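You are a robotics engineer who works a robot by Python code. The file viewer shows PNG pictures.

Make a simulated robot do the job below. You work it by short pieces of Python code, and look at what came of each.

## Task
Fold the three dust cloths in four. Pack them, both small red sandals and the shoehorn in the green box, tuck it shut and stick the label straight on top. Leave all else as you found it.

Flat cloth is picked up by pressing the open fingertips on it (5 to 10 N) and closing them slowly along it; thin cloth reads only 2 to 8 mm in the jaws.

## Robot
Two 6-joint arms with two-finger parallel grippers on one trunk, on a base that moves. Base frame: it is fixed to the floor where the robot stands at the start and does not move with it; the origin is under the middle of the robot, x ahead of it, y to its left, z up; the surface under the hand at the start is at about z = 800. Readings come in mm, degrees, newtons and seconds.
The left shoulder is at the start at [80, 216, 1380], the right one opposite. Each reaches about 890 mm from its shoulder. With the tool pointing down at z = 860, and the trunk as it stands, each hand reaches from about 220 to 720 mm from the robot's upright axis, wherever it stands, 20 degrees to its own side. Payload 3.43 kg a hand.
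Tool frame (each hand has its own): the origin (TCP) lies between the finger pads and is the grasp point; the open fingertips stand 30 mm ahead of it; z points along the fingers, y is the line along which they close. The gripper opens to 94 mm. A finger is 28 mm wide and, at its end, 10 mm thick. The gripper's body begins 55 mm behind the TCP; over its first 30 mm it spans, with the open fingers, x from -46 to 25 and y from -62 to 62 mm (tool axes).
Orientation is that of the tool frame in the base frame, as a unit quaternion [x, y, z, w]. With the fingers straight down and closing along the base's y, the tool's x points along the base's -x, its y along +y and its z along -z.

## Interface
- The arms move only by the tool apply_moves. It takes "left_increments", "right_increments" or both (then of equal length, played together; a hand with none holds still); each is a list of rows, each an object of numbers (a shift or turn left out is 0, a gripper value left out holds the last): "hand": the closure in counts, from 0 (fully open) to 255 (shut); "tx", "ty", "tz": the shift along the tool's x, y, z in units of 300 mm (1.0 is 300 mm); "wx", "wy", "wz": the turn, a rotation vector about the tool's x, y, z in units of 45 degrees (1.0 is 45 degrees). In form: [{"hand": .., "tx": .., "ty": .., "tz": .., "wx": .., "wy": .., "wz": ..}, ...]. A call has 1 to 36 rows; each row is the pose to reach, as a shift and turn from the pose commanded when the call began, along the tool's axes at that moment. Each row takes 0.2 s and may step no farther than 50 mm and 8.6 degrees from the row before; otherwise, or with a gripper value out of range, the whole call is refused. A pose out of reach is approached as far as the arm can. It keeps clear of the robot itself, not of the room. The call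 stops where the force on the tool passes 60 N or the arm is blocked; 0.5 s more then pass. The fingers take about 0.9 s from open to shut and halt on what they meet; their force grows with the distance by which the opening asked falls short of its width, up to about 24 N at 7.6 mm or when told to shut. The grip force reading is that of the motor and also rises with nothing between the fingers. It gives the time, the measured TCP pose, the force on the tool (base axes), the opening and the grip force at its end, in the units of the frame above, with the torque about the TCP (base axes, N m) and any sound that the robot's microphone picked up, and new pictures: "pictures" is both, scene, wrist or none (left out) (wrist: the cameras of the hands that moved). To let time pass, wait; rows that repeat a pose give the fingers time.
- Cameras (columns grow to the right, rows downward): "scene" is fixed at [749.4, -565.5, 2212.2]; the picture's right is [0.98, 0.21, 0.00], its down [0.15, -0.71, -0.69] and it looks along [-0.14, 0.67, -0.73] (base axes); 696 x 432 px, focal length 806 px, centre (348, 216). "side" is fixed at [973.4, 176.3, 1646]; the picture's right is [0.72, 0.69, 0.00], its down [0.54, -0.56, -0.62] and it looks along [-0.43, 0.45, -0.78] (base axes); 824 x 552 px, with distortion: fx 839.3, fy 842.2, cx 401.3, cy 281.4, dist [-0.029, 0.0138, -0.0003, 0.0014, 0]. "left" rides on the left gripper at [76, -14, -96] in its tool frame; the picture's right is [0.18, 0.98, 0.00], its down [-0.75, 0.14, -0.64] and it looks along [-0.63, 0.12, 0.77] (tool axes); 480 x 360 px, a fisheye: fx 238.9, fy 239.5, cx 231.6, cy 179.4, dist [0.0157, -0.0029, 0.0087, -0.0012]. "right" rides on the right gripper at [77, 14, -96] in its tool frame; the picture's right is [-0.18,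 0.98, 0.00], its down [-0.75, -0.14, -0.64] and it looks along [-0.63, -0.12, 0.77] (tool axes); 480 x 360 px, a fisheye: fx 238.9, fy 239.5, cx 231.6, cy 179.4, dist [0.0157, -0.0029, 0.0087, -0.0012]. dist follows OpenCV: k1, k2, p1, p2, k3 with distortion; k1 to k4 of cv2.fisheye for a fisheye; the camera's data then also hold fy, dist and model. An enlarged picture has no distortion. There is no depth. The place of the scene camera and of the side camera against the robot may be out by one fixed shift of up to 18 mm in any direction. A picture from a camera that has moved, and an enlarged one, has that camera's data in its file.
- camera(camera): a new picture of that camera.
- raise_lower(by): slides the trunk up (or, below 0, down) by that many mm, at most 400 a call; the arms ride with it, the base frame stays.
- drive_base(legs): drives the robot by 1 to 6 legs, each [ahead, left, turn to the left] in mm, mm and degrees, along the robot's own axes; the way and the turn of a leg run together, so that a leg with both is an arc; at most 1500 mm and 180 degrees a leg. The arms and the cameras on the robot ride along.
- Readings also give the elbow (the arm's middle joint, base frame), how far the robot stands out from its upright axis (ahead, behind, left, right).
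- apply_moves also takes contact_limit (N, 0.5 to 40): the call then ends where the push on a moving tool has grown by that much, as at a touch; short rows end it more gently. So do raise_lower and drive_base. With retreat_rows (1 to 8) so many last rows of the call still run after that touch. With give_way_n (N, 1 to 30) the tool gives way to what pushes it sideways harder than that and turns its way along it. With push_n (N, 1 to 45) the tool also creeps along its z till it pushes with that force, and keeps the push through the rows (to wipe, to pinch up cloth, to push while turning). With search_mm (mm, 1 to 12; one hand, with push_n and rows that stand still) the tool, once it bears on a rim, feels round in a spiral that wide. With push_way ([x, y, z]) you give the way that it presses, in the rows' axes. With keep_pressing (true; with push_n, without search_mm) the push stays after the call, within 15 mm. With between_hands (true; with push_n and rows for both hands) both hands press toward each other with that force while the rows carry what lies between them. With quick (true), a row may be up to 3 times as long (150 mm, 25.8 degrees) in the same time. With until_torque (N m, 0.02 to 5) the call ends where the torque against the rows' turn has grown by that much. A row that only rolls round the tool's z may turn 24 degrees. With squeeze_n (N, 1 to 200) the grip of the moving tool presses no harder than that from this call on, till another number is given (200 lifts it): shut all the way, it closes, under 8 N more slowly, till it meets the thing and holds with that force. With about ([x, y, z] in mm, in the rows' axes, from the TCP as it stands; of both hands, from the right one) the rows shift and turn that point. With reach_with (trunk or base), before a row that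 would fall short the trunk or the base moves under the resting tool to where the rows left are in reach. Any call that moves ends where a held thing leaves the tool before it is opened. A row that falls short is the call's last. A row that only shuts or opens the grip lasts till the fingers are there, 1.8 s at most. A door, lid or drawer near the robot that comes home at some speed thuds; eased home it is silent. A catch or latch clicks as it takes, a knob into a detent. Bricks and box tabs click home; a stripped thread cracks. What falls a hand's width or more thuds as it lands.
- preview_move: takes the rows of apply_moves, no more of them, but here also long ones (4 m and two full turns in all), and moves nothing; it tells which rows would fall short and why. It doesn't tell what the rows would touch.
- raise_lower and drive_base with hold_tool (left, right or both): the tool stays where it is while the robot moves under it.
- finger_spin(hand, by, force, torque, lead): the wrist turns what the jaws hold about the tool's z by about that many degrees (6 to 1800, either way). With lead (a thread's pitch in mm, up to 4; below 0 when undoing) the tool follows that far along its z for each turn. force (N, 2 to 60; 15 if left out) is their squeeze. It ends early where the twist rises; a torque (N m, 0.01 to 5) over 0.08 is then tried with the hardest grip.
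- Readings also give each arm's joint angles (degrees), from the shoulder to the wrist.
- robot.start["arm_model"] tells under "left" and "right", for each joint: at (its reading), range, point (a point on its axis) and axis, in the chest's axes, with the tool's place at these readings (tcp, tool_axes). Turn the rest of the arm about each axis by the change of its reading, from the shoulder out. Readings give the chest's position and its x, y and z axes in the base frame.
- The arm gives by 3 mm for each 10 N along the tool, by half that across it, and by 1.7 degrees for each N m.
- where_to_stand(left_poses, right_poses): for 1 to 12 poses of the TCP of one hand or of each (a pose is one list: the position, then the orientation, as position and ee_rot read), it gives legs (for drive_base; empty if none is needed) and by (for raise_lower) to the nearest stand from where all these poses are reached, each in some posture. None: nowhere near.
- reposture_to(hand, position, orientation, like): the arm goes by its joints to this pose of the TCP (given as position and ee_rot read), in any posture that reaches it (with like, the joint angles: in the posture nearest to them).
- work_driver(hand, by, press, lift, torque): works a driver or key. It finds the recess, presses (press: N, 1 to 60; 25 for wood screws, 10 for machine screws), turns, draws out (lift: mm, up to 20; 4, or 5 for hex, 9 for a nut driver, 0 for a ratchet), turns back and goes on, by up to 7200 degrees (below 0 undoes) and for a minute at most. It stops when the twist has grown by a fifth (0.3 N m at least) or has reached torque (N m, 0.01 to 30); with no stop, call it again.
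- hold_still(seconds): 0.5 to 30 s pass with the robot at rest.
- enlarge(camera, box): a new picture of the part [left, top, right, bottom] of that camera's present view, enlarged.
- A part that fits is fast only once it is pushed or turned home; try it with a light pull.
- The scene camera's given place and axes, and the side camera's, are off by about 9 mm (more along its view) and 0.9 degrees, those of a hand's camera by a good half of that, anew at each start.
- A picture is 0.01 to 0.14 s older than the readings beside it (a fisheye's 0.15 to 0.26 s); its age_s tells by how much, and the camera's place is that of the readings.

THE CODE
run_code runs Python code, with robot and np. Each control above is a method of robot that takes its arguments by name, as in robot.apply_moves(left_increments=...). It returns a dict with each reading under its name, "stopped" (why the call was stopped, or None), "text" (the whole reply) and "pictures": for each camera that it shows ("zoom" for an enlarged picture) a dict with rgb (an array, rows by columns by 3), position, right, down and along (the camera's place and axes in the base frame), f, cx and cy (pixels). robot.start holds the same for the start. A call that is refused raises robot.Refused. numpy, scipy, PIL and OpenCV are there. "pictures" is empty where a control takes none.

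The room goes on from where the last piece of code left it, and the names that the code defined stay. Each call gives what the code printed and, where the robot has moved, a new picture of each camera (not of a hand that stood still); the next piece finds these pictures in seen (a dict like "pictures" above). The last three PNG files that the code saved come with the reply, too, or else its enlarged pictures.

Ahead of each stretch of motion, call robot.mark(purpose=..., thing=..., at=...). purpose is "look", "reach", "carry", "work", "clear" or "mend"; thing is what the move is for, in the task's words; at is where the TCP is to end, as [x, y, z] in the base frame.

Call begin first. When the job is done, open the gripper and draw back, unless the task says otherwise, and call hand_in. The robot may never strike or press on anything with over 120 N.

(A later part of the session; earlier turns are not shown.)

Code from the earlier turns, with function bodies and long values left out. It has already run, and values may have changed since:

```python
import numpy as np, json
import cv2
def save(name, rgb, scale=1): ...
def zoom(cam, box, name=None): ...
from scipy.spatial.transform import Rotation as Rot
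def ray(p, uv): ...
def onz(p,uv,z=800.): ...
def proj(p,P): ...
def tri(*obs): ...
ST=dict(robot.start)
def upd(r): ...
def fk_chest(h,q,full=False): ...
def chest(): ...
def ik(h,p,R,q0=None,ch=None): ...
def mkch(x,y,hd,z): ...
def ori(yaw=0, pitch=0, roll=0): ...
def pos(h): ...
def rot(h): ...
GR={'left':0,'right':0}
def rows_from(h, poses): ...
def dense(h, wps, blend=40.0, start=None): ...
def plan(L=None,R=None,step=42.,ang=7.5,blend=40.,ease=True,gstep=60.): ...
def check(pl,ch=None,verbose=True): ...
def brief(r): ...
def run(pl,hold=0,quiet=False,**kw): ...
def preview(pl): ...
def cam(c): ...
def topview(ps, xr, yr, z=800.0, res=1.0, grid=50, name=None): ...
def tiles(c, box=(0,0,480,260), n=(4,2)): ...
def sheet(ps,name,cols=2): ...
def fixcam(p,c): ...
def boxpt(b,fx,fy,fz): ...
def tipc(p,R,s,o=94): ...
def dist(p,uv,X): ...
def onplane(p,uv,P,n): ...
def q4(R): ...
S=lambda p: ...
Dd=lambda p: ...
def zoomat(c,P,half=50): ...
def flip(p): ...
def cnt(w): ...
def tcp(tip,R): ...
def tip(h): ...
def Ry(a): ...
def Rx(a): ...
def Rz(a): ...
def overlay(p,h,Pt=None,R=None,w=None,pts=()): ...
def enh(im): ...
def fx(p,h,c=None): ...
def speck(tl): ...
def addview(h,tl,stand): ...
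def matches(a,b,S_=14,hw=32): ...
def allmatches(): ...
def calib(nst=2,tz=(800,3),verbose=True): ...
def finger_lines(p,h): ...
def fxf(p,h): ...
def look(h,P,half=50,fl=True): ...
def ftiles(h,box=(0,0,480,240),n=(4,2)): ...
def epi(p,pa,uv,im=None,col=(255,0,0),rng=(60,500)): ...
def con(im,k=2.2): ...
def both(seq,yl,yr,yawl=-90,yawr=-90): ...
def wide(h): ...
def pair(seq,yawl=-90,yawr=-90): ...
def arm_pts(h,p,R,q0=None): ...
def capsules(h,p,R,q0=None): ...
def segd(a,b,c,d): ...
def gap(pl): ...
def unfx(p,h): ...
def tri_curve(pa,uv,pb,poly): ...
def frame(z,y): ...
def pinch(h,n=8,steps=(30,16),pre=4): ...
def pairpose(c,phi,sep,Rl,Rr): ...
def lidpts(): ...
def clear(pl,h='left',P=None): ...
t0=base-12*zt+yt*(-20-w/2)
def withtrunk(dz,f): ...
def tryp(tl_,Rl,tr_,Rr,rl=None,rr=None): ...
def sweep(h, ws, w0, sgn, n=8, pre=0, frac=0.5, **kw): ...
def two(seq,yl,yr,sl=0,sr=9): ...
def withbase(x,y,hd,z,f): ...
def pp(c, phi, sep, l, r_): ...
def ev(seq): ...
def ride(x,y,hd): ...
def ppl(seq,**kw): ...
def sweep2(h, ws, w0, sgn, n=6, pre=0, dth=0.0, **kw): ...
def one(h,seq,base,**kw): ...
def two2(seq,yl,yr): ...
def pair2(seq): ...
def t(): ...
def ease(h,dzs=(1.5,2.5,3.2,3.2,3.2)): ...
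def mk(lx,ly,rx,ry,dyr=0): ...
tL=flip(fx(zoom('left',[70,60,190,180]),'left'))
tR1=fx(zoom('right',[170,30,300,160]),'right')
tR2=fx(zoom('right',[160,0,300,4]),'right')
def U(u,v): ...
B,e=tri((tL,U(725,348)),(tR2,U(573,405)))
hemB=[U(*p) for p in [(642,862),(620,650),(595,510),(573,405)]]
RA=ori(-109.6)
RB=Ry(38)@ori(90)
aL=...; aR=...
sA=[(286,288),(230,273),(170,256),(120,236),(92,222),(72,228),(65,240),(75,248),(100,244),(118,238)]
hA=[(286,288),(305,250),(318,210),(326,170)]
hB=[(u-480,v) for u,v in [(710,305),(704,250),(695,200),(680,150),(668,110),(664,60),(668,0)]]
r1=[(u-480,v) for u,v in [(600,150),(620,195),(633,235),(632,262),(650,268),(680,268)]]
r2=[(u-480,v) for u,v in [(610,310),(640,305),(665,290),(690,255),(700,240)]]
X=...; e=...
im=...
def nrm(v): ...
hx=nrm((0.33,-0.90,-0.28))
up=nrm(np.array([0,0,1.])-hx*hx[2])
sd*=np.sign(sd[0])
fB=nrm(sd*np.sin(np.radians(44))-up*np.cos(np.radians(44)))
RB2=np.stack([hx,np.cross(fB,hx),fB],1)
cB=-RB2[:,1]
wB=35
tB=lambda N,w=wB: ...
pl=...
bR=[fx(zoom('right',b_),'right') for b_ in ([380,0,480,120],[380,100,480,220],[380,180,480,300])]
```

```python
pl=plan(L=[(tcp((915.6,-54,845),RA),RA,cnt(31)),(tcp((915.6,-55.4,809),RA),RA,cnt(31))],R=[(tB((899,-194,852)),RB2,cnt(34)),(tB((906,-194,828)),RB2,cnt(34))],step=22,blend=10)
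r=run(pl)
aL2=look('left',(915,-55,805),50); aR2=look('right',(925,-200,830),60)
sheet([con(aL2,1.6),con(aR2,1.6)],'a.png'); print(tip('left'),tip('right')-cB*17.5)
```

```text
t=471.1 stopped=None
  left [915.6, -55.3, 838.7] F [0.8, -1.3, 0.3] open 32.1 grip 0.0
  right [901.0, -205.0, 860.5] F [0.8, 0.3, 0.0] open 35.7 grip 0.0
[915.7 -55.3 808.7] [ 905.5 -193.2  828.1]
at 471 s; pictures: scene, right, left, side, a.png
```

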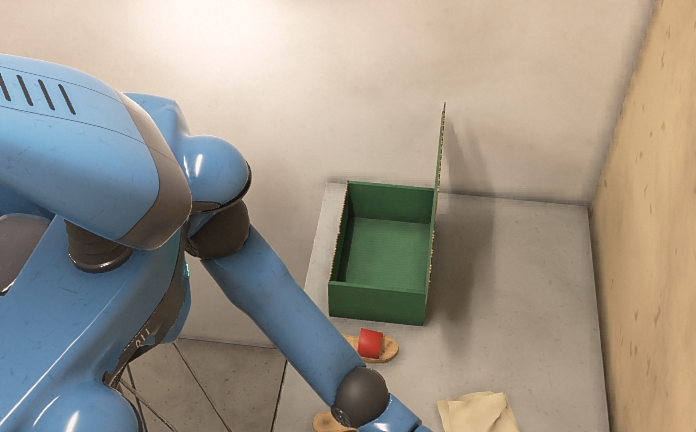

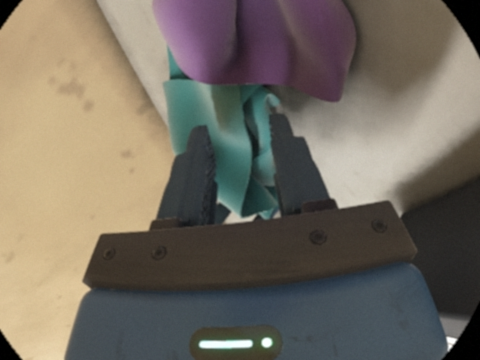

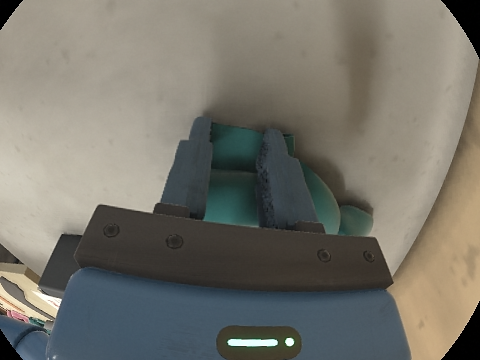

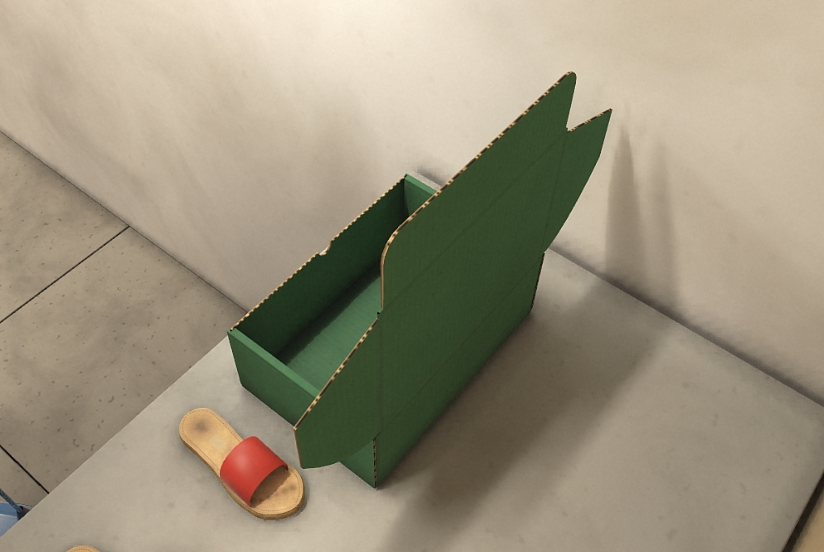

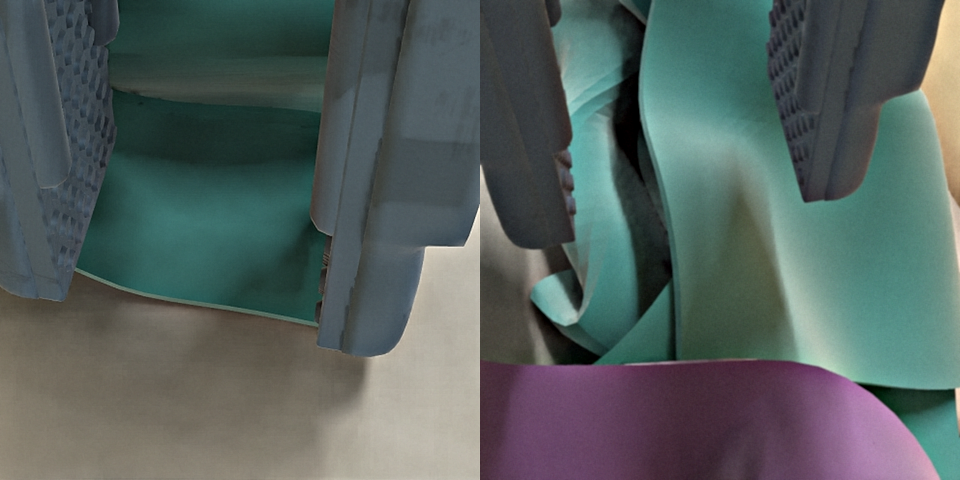

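```python
hL=[U(*p) for p in [(545,370),(580,315),(620,303),(643,320),(635,355),(650,366),(725,348)]]
for p in [(677,355),(674,280),(665,210),(648,140),(641,90),(650,20)]:
    q=(p[0]-480,p[1]); X,e=tri_curve(aR2,q,tR2,hemB); X2,e2=tri_curve(aR2,q,tL,hL); X3,e3=tri_curve(aR2,q,aR,hB); print(p,X.round(1),round(e,1),X2.round(1),round(e2,1),X3.round(1),round(e3,1))
for p in [(668,283),(635,322),(602,358)]:
    q=(p[0]-480,p[1]); X,e=tri_curve(aR2,q,tL,[U(*p) for p in [(733,420),(728,385),(715,362),(700,352),(680,360)]]); print('band',X.round(1),round(e,1))
print(proj(aR2,B))
```

```text
(677, 355) [ 926.7 -218.7  823.4] 0.1 [ 935.1 -206.7  813.9] 0.1 [ 934.9 -206.8  814. ] 0.0
(674, 280) [ 922.3 -210.9  829.4] 0.0 [ 922.2 -211.2  829.6] 0.0 [ 925.5 -205.6  825.8] 0.0
(665, 210) [ 918.  -201.4  833.7] 0.0 [ 917.2 -203.   834.7] 0.0 [ 919.5 -198.4  832. ] 0.0
(648, 140) [ 913.3 -188.1  836.3] 0.1 [ 915.2 -184.1  834.6] 0.4 [ 927.1 -154.6  819.4] 0.0
(641, 90) [ 910.4 -177.1  838.7] 0.0 [ 910.2 -178.5  839.7] 0.5 [ 906.  -190.1  844.8] 0.4
(650, 20) [ 906.  -168.4  848. ] 0.0 [ 905.7 -169.2  848.3] 0.0 [ 903.4 -176.8  851. ] 0.0
band [ 923.2 -208.7  826.9] 0.0
band [ 920.8 -213.3  821.1] 0.0
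band [ 919.4 -215.8  814.5] 0.0
[204.3 395.5]
at 471 s; pictures: none, as the robot has not moved
```

```python
g34=cnt(34)
pl=plan(R=[(tB(N),RB2,g34) for N in [(912,-191,828),(920,-188,830),(926,-187,838),(932,-193,842),(939,-204,841)]],step=10,blend=5)
r=run(pl)
aR3=look('right',(935,-205,840),55); print(tip('right')-cB*17.5)
save('a.png',cv2.resize(con(aR3,1.6),None,fx=1.6,fy=1.6,interpolation=cv2.INTER_CUBIC))
```

```text
t=472.7 stopped=None
  left [915.6, -55.3, 838.7] F [0.9, -1.3, 0.3] open 32.1 grip 0.0
  right [934.7, -216.5, 872.9] F [1.0, 0.2, -0.6] open 35.7 grip 0.2
[ 939.1 -204.7  840.5]
at 473 s; pictures: scene, right, side, a.png
```

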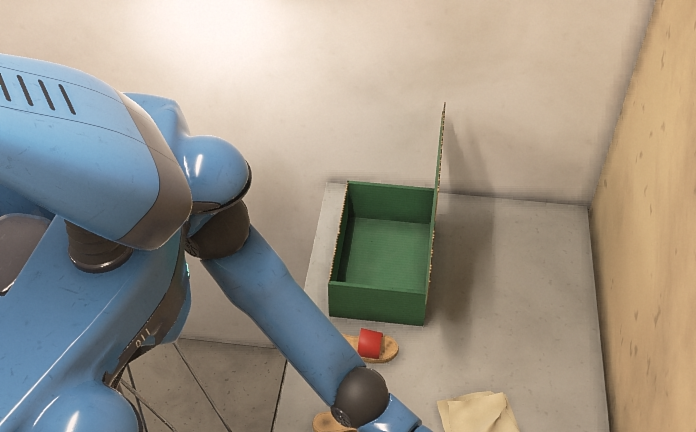

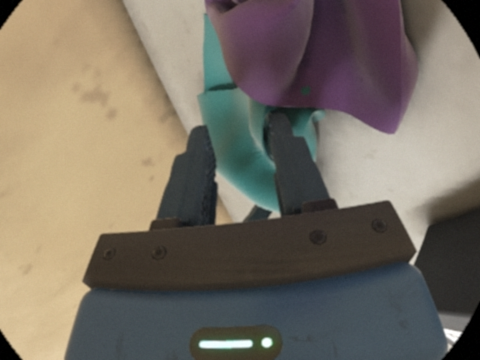

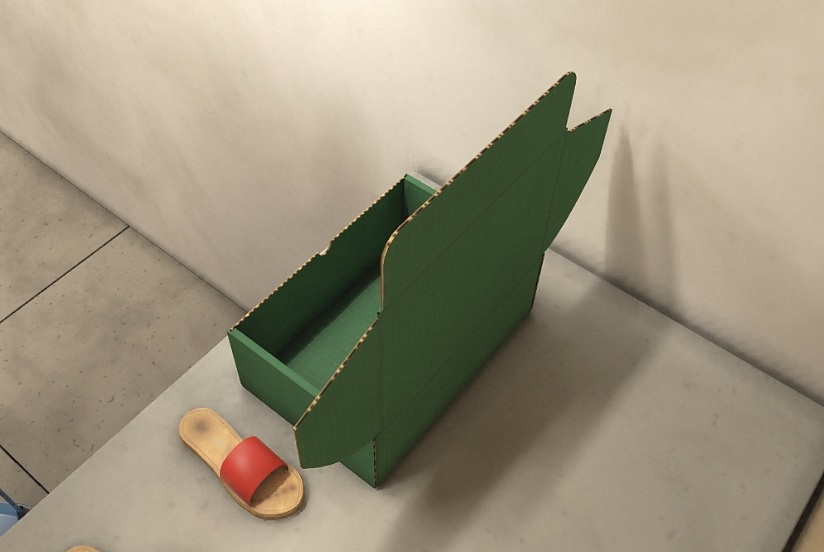

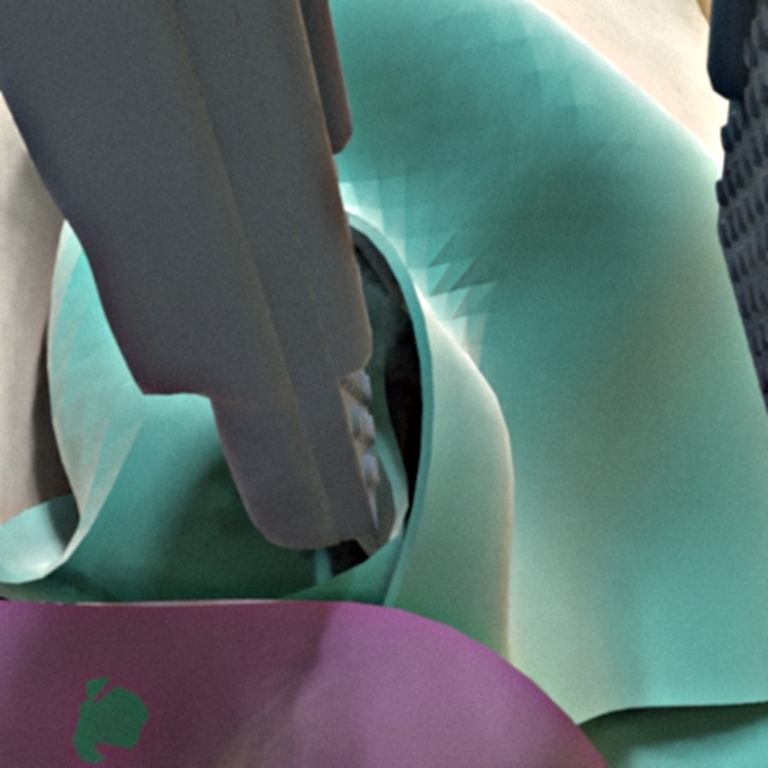

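```python
bL=look('left',(935,-205,840),45); print(bL['position'])
im=overlay(aR3,'right',tip('right'),rot('right'),35.7)
im2=overlay(bL,'right',tip('right'),rot('right'),35.7)
sheet([im,im2],'a.png')
```

```text
[928.2  24.4 938.4]
at 473 s; pictures: a.png
```

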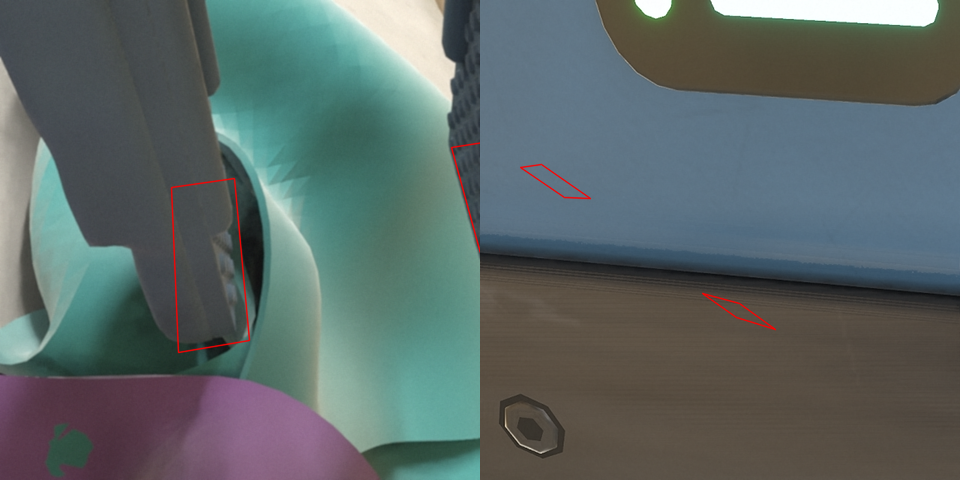

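```python
robot.mark(purpose='reach',thing='teal dust cloth, corner B',at=[930,-214,857])
N0=np.array([939,-204,841.])+8*fB
rows=[(tB(N0-4*fB),RB2,g34),(tB(N0),RB2,g34)]+[(tB(N0,w),RB2,cnt(w)) for w in (26,18,10)]+[(tB(N0,3),RB2,255),(tB(N0,3),RB2,255)]
r=run({'right':rows})
aR4=look('right',tip('right'),50)
save('a.png',cv2.resize(con(aR4,1.6),None,fx=1.6,fy=1.6,interpolation=cv2.INTER_CUBIC))
```

```text
t=474.5 stopped=None
  left [915.5, -55.3, 838.8] F [0.8, -1.4, 0.5] open 32.1 grip 0.1
  right [927.4, -213.1, 857.9] F [-0.6, 0.9, 2.3] open 2.4 grip 24.0
at 475 s; pictures: scene, right, side, a.png
```

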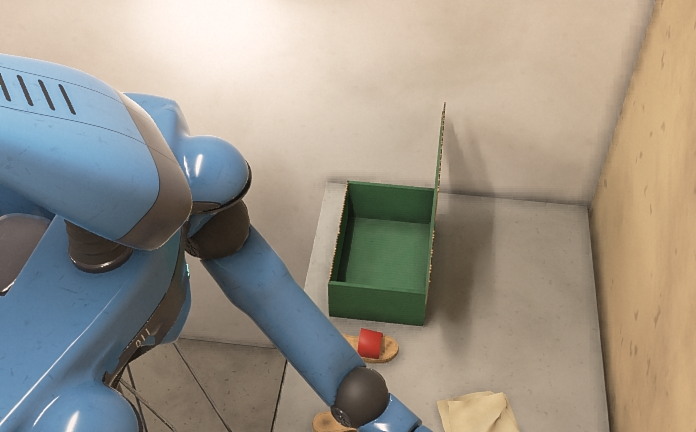

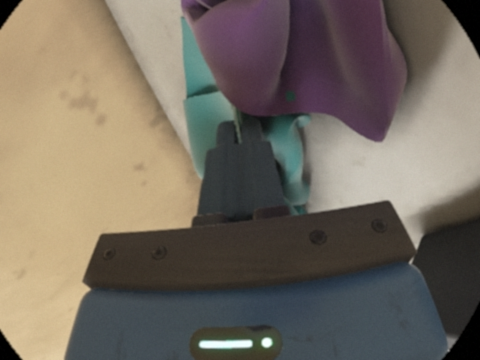

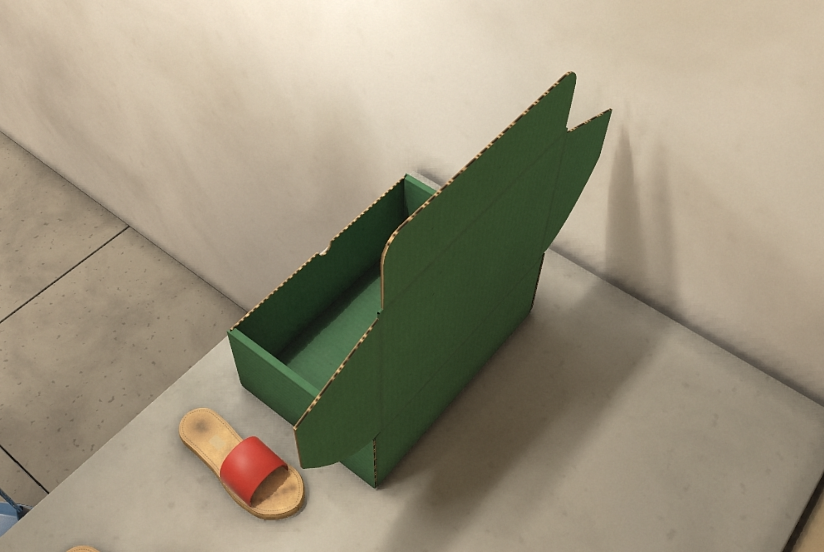

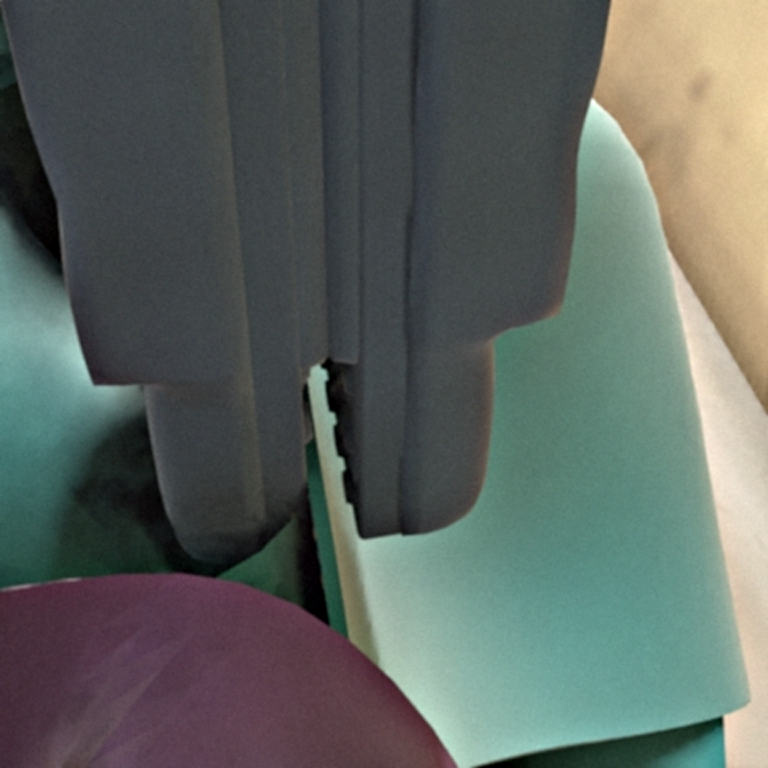

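```python
robot.mark(purpose='reach',thing='teal dust cloth, corner A',at=[927,-60,831])
r=sweep('left',[27,23,19,15,11,7,3.7,3.7,3.7],31,+1,n=8,pre=6)
r=upd(robot.apply_moves(left_increments=[dict(tx=0.,hand=255)],push_n=6)); GR['left']=255; brief(r)
aL3=look('left',tip('left'),50)
save('a.png',cv2.resize(con(aL3,1.6),None,fx=1.6,fy=1.6,interpolation=cv2.INTER_CUBIC)); print(tip('left'))
```

```text
t=477.9 stopped=None
  left [928.0, -59.7, 833.0] F [0.6, -0.7, 6.4] open 3.3 grip 0.1
  right [926.5, -212.9, 857.7] F [-1.4, -1.6, 1.2] open 2.4 grip 23.6
t=478.7 stopped=None
  left [929.0, -60.2, 833.1] F [1.2, -0.9, 5.3] open 0.0 grip 19.0
  right [927.0, -213.0, 857.4] F [-1.4, -1.7, 1.4] open 2.4 grip 24.4
[929.1 -60.2 803.1]
at 479 s; pictures: scene, left, side, a.png
```

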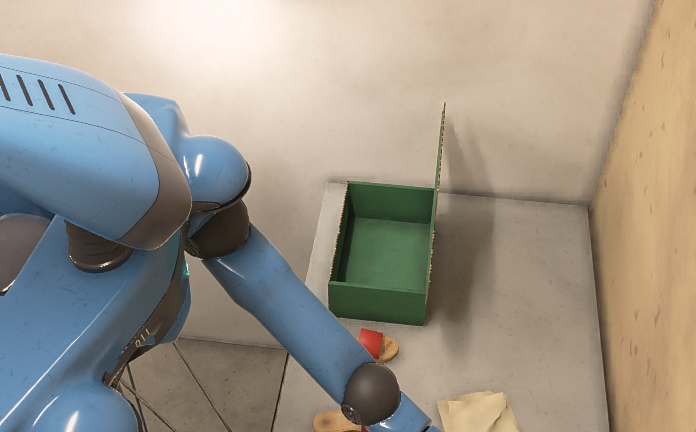

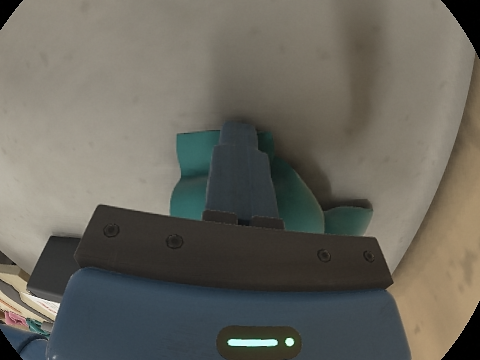

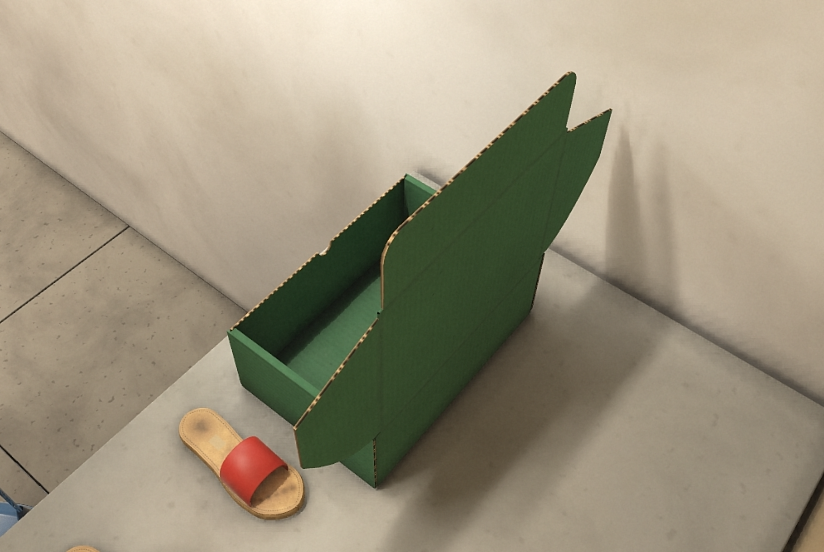

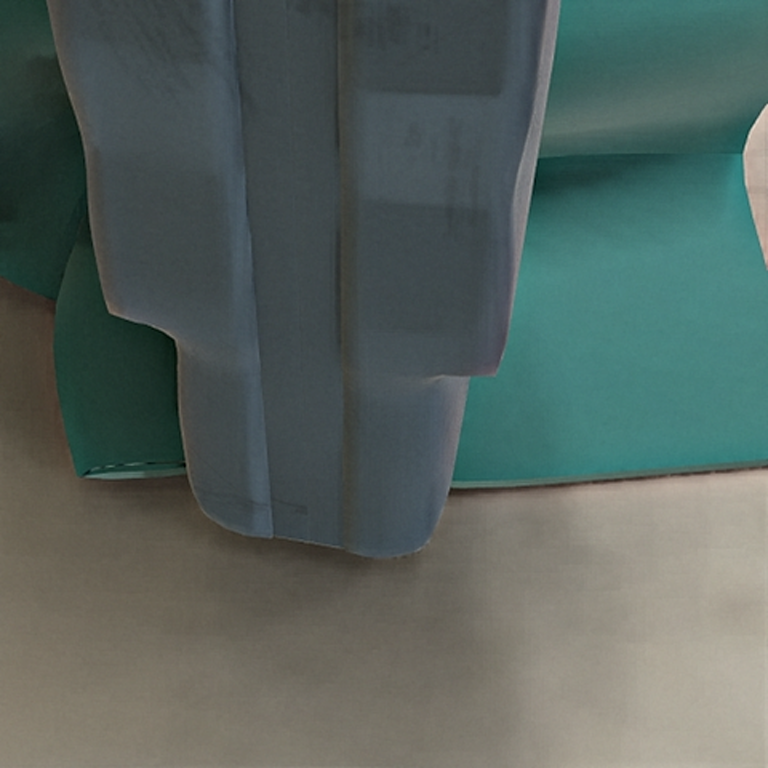

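```python
print(onz(aL3,(479,292),801.3), onz(aL3,(50,297),802), onz(aL,(118,238),801))
aL4=look('left',(905,-50,801),45); save('a.png',con(aL4,1.6))
```

```text
[895.7 -48.1 801.3] [953.4 -56.3 802. ] [939.1 -57.1 801. ]
at 479 s; pictures: a.png
```

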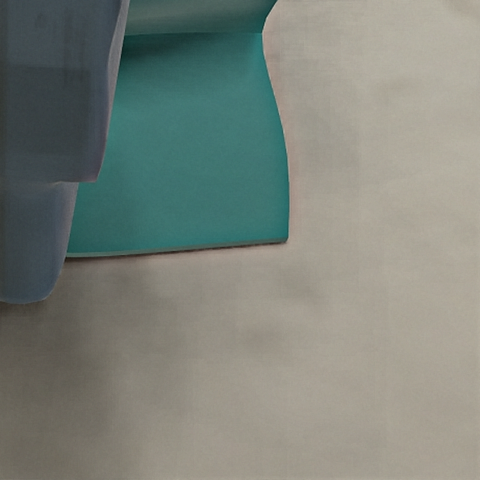

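```python
for p in [(288,240),(180,247),(68,253),(288,170),(278,110),(263,60),(263,33),(130,34)]: print(p,onz(aL4,p,801.4).round(1))
topview([aL3,aL4],(870,975),(-110,-25),z=801.4,res=.15,grid=10,name='a.png')
```

```text
(288, 240) [894.4 -48.3 801.4]
(180, 247) [908.2 -49.5 801.4]
(68, 253) [922.3 -50.9 801.4]
(288, 170) [891.1 -58.3 801.4]
(278, 110) [889.4 -68.  801.4]
(263, 60) [888.8 -76.8 801.4]
(263, 33) [887.3 -81.6 801.4]
(130, 34) [906.5 -84.5 801.4]
at 479 s; pictures: a.png
```

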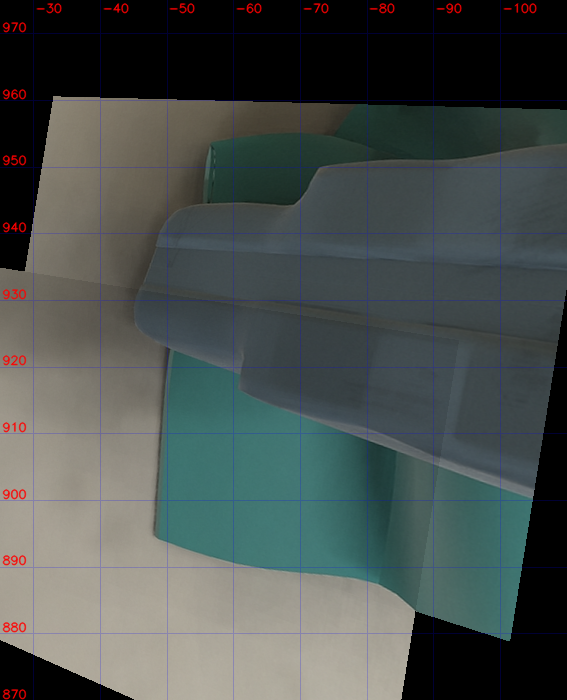

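```python
robot.mark(purpose='mend',thing='teal dust cloth, corner A (pinch again)',at=[927,-60,831])
p0,R0=pos('left'),rot('left'); piv=p0+R0@np.array([0,0,30.]); ps=[]
for w,th in [(8,0),(16,0),(24,0),(32,0),(32,2),(32,4)]:
    R=R0@Rot.from_rotvec([-np.radians(th),0,0]).as_matrix()
    ps.append((piv-R@np.array([0,(w+1)/2,30.]),R,cnt(w)))
print((ps[-1][0]+ps[-1][1]@np.array([0,-16.5,30])).round(1),(ps[-1][0]+ps[-1][1]@np.array([0,16.5,30])).round(1))
r=run({'left':ps},hold=1)
aL5=look('left',tip('left'),50); save('a.png',cv2.resize(con(aL5,1.6),None,fx=1.4,fy=1.4,interpolation=cv2.INTER_CUBIC))
```

```text
[898.2 -48.9 800.7] [929.1 -60.2 803.1]
t=480.2 stopped=None
  left [911.1, -53.7, 833.2] F [3.3, -0.1, 9.1] open 31.5 grip 0.0
  right [926.5, -212.8, 857.8] F [-0.8, -1.1, 0.8] open 2.4 grip 24.0
at 480 s; pictures: scene, left, side, a.png
```

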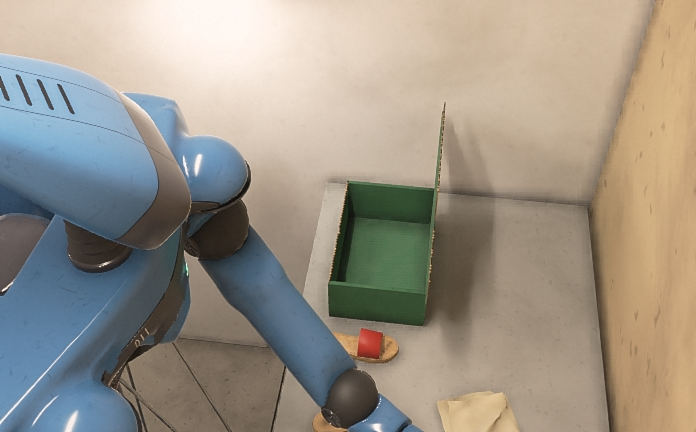

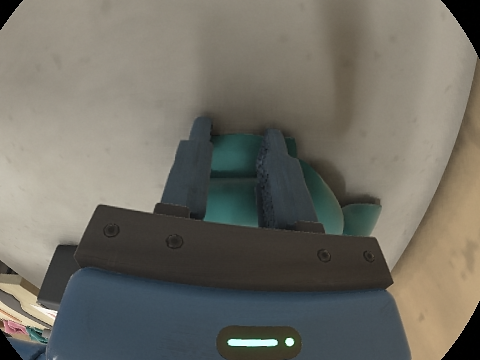

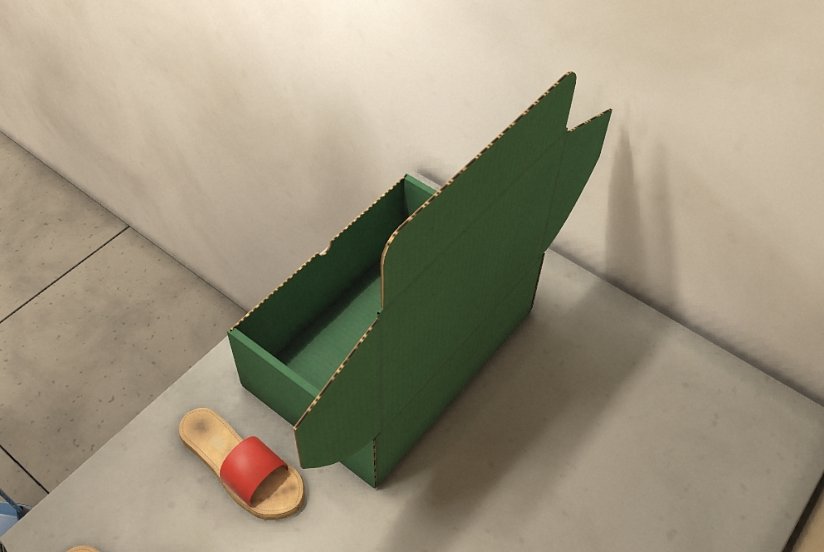

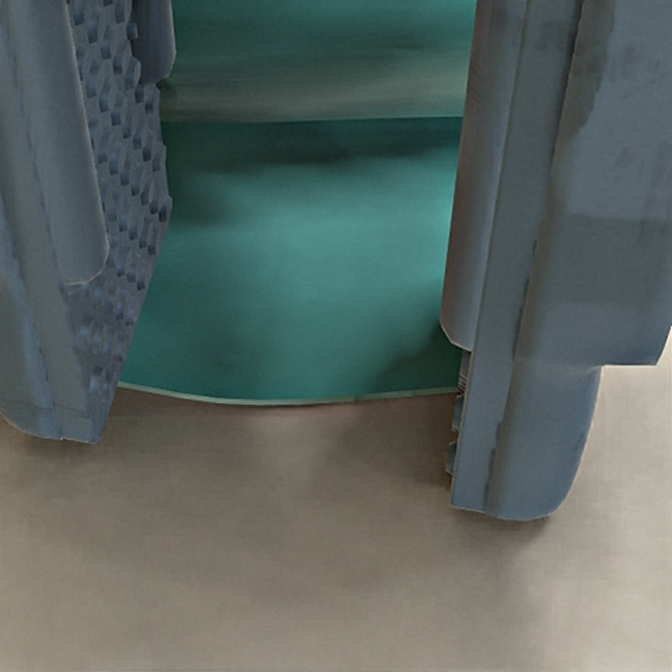

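```python
r=sweep2('left',[28,24,20,16,12,8,3.7,3.7,3.7],32,+1,n=8,pre=1,dth=3)
aL6=look('left',tip('left'),50); save('a.png',cv2.resize(con(aL6,1.6),None,fx=1.4,fy=1.4,interpolation=cv2.INTER_CUBIC))
```

```text
t=482.6 stopped=None
  left [922.2, -57.5, 832.7] F [0.3, -0.5, 6.5] open 3.9 grip 0.0
  right [926.8, -212.9, 857.6] F [0.0, -0.9, 0.9] open 2.4 grip 23.7
at 483 s; pictures: scene, left, side, a.png
```

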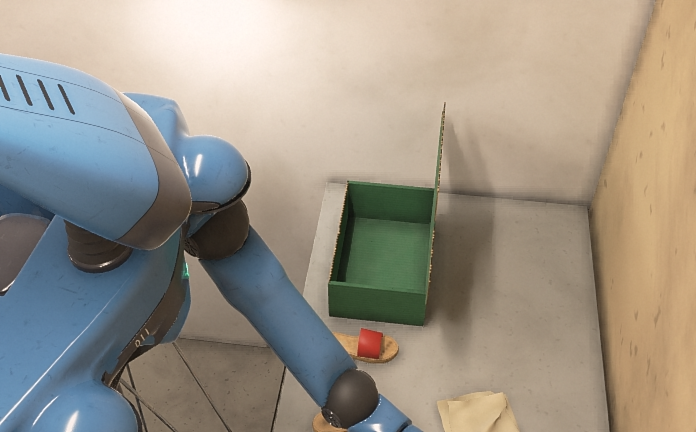

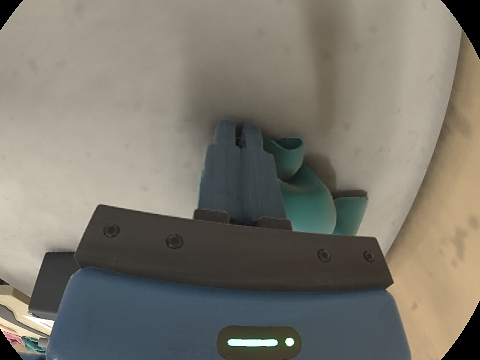

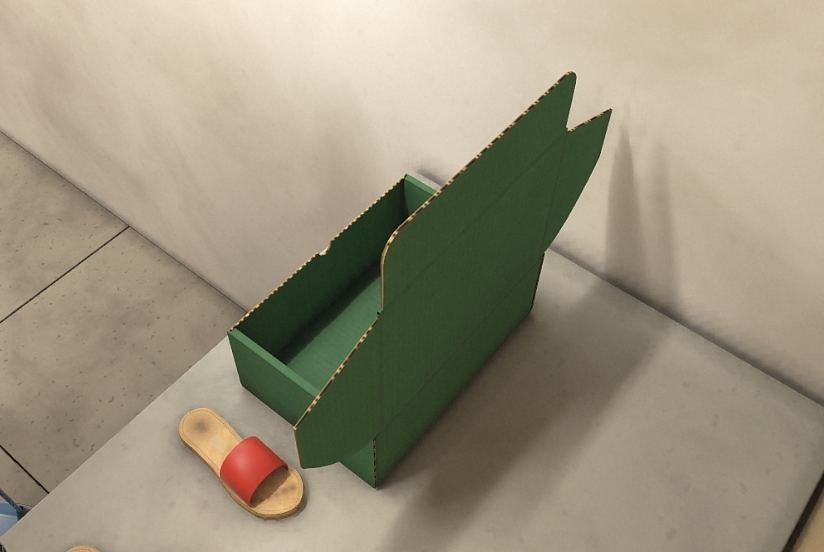

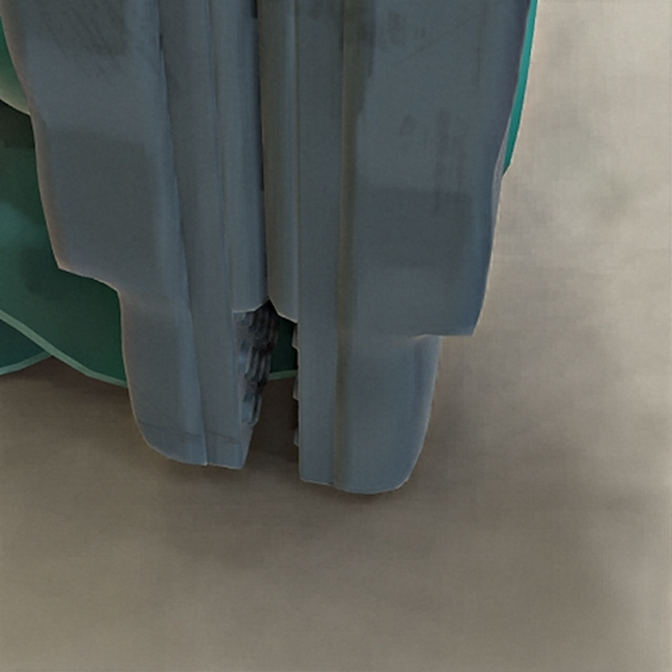

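```python
robot.mark(purpose='mend',thing='teal dust cloth, corner A (draw the flap out flat)',at=[895,-48,831])
p0,R0=pos('left'),rot('left'); d=np.array([-0.95,0.31,0])
ps=[(p0+d*s,R0,None) for s in (5,13,21,29,37,43,45)]
r=upd(robot.apply_moves(left_increments=rows_from('left',ps),push_n=6)); brief(r)
p0,R0=pos('left'),rot('left'); piv=p0+R0@np.array([0,-2,30.]); ps=[]
for w in (12,22,33,33):
    ps.append((piv-R0@np.array([0,-w/2,30.]),R0,cnt(w)))
r=run({'left':ps})
aL7=look('left',tip('left'),55); save('a.png',cv2.resize(con(aL7,1.6),None,fx=1.4,fy=1.4,interpolation=cv2.INTER_CUBIC)); print(tip('left'),rot('left').round(3))
```

```text
t=484.3 stopped=None
  left [880.6, -43.9, 832.6] F [3.0, -0.2, 8.5] open 3.6 grip 0.1
  right [926.8, -213.0, 857.5] F [-0.1, -0.9, 0.9] open 2.4 grip 23.7
t=485.2 stopped=None
  left [891.6, -48.2, 834.2] F [-1.9, 1.1, 8.8] open 33.3 grip 0.2
  right [926.2, -212.8, 857.9] F [1.9, -2.2, -0.2] open 2.4 grip 23.7
[894.8 -49.4 804.4] [[ 0.3  0.9  0.1]
 [ 0.9 -0.3 -0. ]
 [ 0.   0.1 -1. ]]
at 485 s; pictures: scene, left, side, a.png
```

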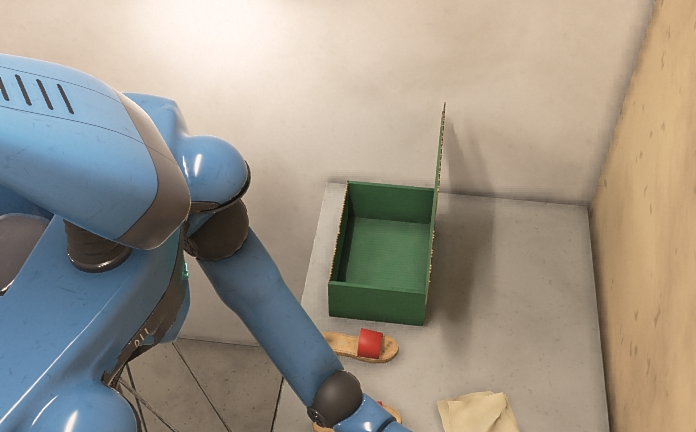

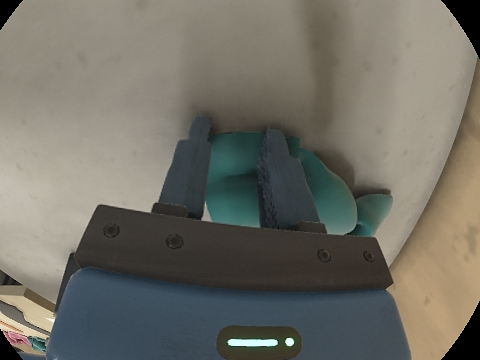

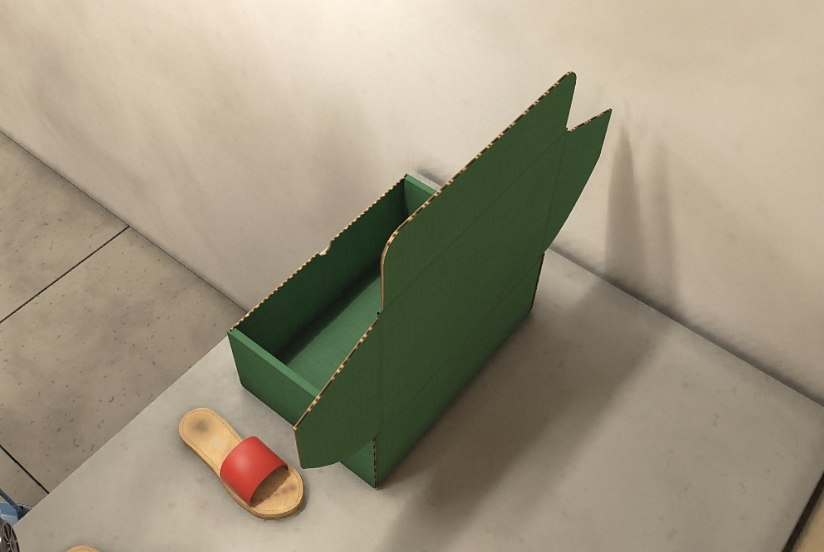

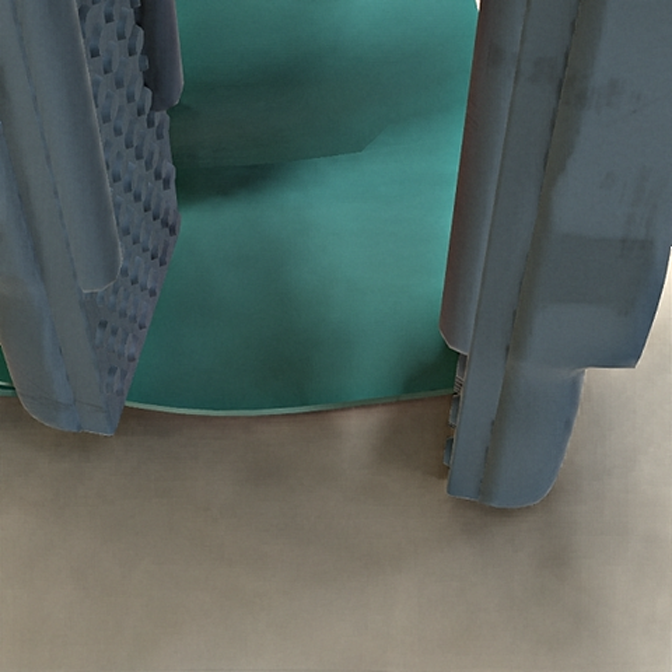

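```python
z1=flip(fx(zoom('left',[235,105,325,195]),'left')); save('a.png',cv2.resize(con(z1,1.8),None,fx=1.6,fy=1.6,interpolation=cv2.INTER_CUBIC))
z2=look('right',(900,-60,805),45); save('b.png',con(z2,1.6))
```

```text
at 485 s; pictures: a.png, b.png
```

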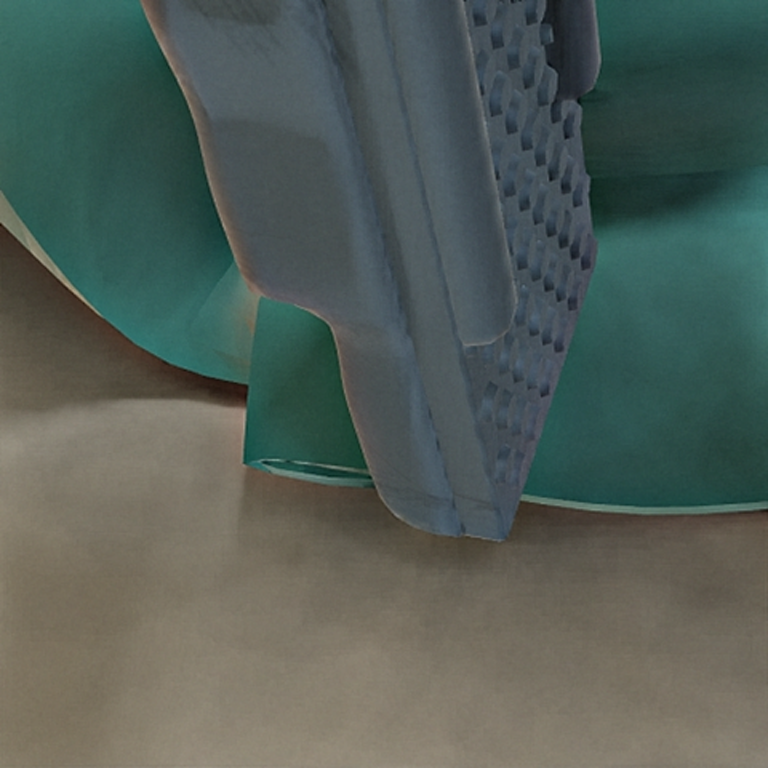

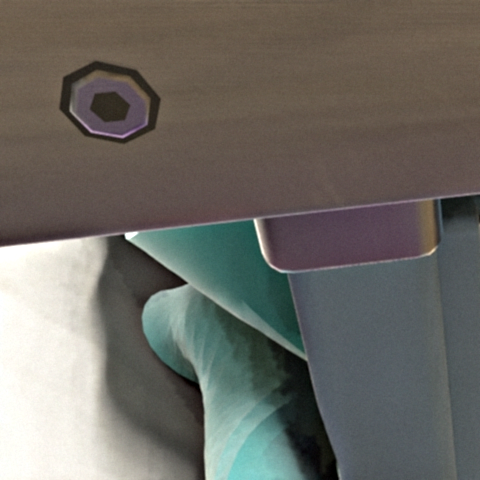

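```python
def tilt(h): return np.degrees(np.arcsin(rot(h)[2,1]))
def tq(h): return rot(h).T@np.array(ST[h+'_torque'])
print('tilt',tilt('left'),tq('left'))
p0,R0=pos('left'),rot('left'); off=np.array([0,-21,30.]); piv=p0+R0@off; ps=[]
t0=tilt('left')
for th in (5,3.5,2.2,1.9,1.9):
    R=R0@Rot.from_rotvec([np.radians(t0-th),0,0]).as_matrix(); ps.append((piv-R@off,R,cnt(33)))
print(np.degrees(np.arcsin(ps[-1][1][2,1])))
r=run({'left':ps}); print('tilt',tilt('left'),tq('left'),tip('left'))
aL7=look('left',tip('left'),55); save('a.png',cv2.resize(con(aL7,1.6),None,fx=1.4,fy=1.4,interpolation=cv2.INTER_CUBIC))
```

```text
Traceback (most recent call last):
  File "code237", line 4, in <module>
    print('tilt',tilt('left'),tq('left'))
                              ~~^^^^^^^^
  File "code237", line 3, in tq
    def tq(h): return rot(h).T@np.array(ST[h+'_torque'])
                                        ~~^^^^^^^^^^^^^
KeyError: 'left_torque'
at 485 s; pictures: none, as the robot has not moved
```

```python
print([k for k in ST]); print(r['text'][:1500])
```

```text
['stopped', 'text', 'clock', 'left_position', 'left_ee_rot', 'left_force', 'left_wrist_torque', 'left_opening', 'left_grip_force', 'left_joint angles', 'left_elbow', 'right_position', 'right_ee_rot', 'right_force', 'right_wrist_torque', 'right_opening', 'right_grip_force', 'right_joint angles', 'right_elbow', 'trunk travel left (down, up)', 'robot x, y, heading', 'stands out', 'chest position', 'chest axes', 'pictures', 'arm_model', "left joints allow a turn about the tool's z of", "right joints allow a turn about the tool's z of", 'left_mean force', 'right_mean force', 'stopped in row 1 (right hand)', 'left hand out of reach, approached as far as the arm can', 'right hand out of reach, approached as far as the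 arm can', 'stopped in row 1 (left hand)']
clock: 485.2
left_position: [891.6, -48.2, 834.2]
left_ee_rot: [0.818, 0.573, 0.033, 0.047]
left_force: [-1.9, 1.1, 8.8]
left_wrist_torque: [-0.13, 0.35, -0.13]
left_opening: 33.3
left_grip_force: 0.2
left_joint angles: [-26.6, 35.6, 0.0, 62.9, -0.8, -92.0, -83.5]
left_elbow: [585.0, 103.0, 1027.0]
right_position: [926.2, -212.8, 857.9]
right_ee_rot: [0.72, -0.571, 0.106, -0.379]
right_force: [1.9, -2.2, -0.2]
right_wrist_torque: [0.15, 0.09, 0.07]
right_opening: 2.4
right_grip_force: 23.7
right_joint angles: [10.3, 14.8, 0.0, 89.0, 33.5, -71.3, -114.9]
right_elbow: [495.0, -244.0, 959.0]
left joints allow a turn about the tool's z of: [80.0, -250.0]
trunk travel left (down, up): [-632.0, 208.0]
robot x, y, heading: [287.4, -6.6, 0.0]
stands out: [670.0, 400.0, 340.0, 360.0]
chest position: [287.6, -5.0, 1299.9]
chest axes: [[1.0, 0.0, 0.0012], [0.0, 1.0, -0.0001], [-0.0012, 0.0001, 1.0]]
at 485 s; pictures: none, as the robot has not moved
```

```python
def tq(h): return (rot(h).T@np.array(ST[h+'_wrist_torque'])).round(2)
print('tilt',tilt('left'),tq('left'))
p0,R0=pos('left'),rot('left'); off=np.array([0,-21,30.]); piv=p0+R0@off; ps=[]
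t0=tilt('left')
for th in (5,3.5,2.2,1.9,1.9):
    R=R0@Rot.from_rotvec([np.radians(t0-th),0,0]).as_matrix(); ps.append((piv-R@off,R,cnt(33)))
tt=np.degrees(np.arcsin(ps[-1][1][2,1])); print(tt)
if abs(tt-1.9)<.3:
    r=run({'left':ps}); print('tilt',tilt('left'),tq('left'),tip('left'))
    aL7=look('left',tip('left'),55); save('a.png',cv2.resize(con(aL7,1.6),None,fx=1.4,fy=1.4,interpolation=cv2.INTER_CUBIC))
```

```text
tilt 6.581933665196313 [ 0.3 -0.3  0.1]
1.9000000373346106
t=486.5 stopped=None
  left [895.0, -49.2, 832.7] F [-1.2, 0.8, 9.2] open 33.3 grip 0.6
  right [926.6, -212.8, 857.8] F [1.9, -2.2, -0.2] open 2.4 grip 23.9
tilt 2.3852161444048328 [ 0.3 -0.1 -0. ] [896.2 -49.6 802.7]
at 487 s; pictures: scene, left, side, a.png
```

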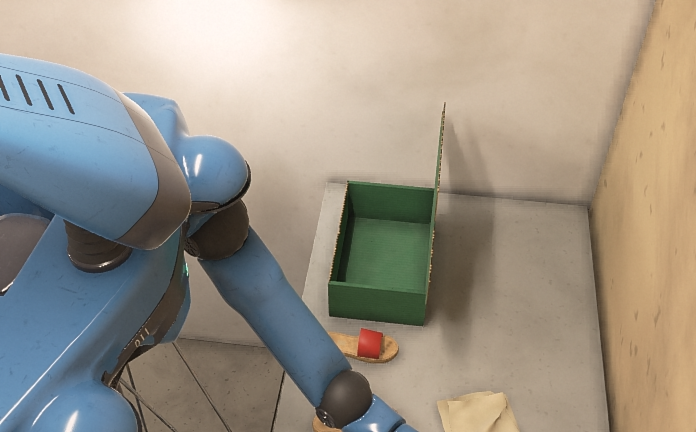

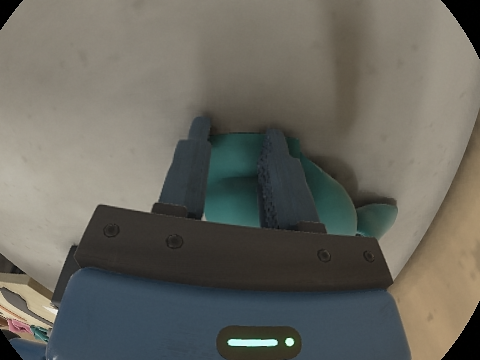

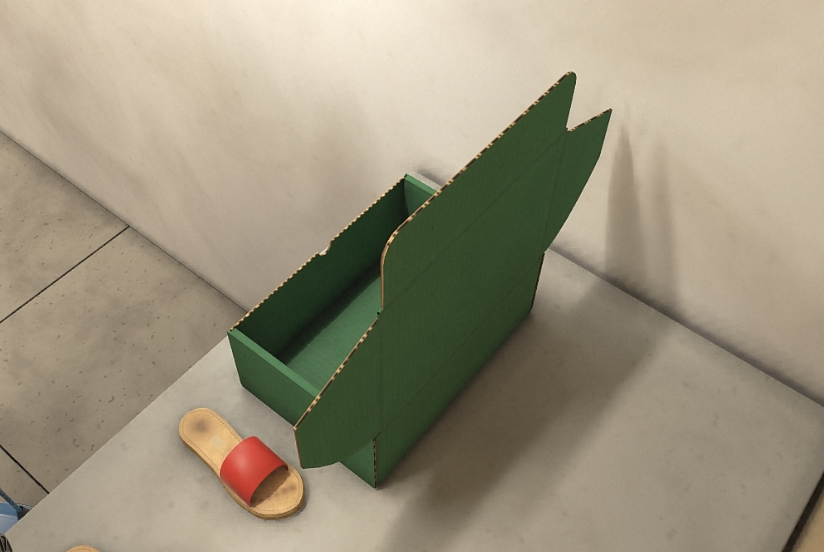

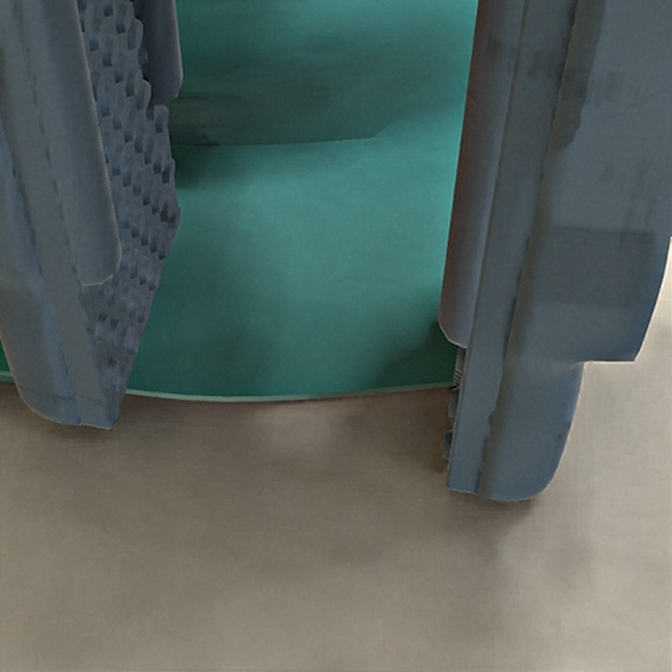

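```python
np.set_printoptions(precision=2,suppress=True)
p0,R0=pos('left'),rot('left'); piv=p0+R0@off
R=R0@Rot.from_rotvec([np.radians(.95),0,0]).as_matrix()
r=run({'left':[(piv-R@off,R,cnt(33))]*3}); print('tilt',tilt('left'),tq('left'),tip('left'))
```

```text
t=487.2 stopped=None
  left [895.6, -49.6, 832.5] F [-1.3, 0.1, 7.3] open 33.3 grip 0.8
  right [926.5, -212.9, 857.8] F [1.9, -2.2, -0.3] open 2.4 grip 24.2
tilt 1.5965484319045464 [ 0.11 -0.13 -0.01] [896.44 -49.75 802.51]
at 487 s; pictures: scene, side
```

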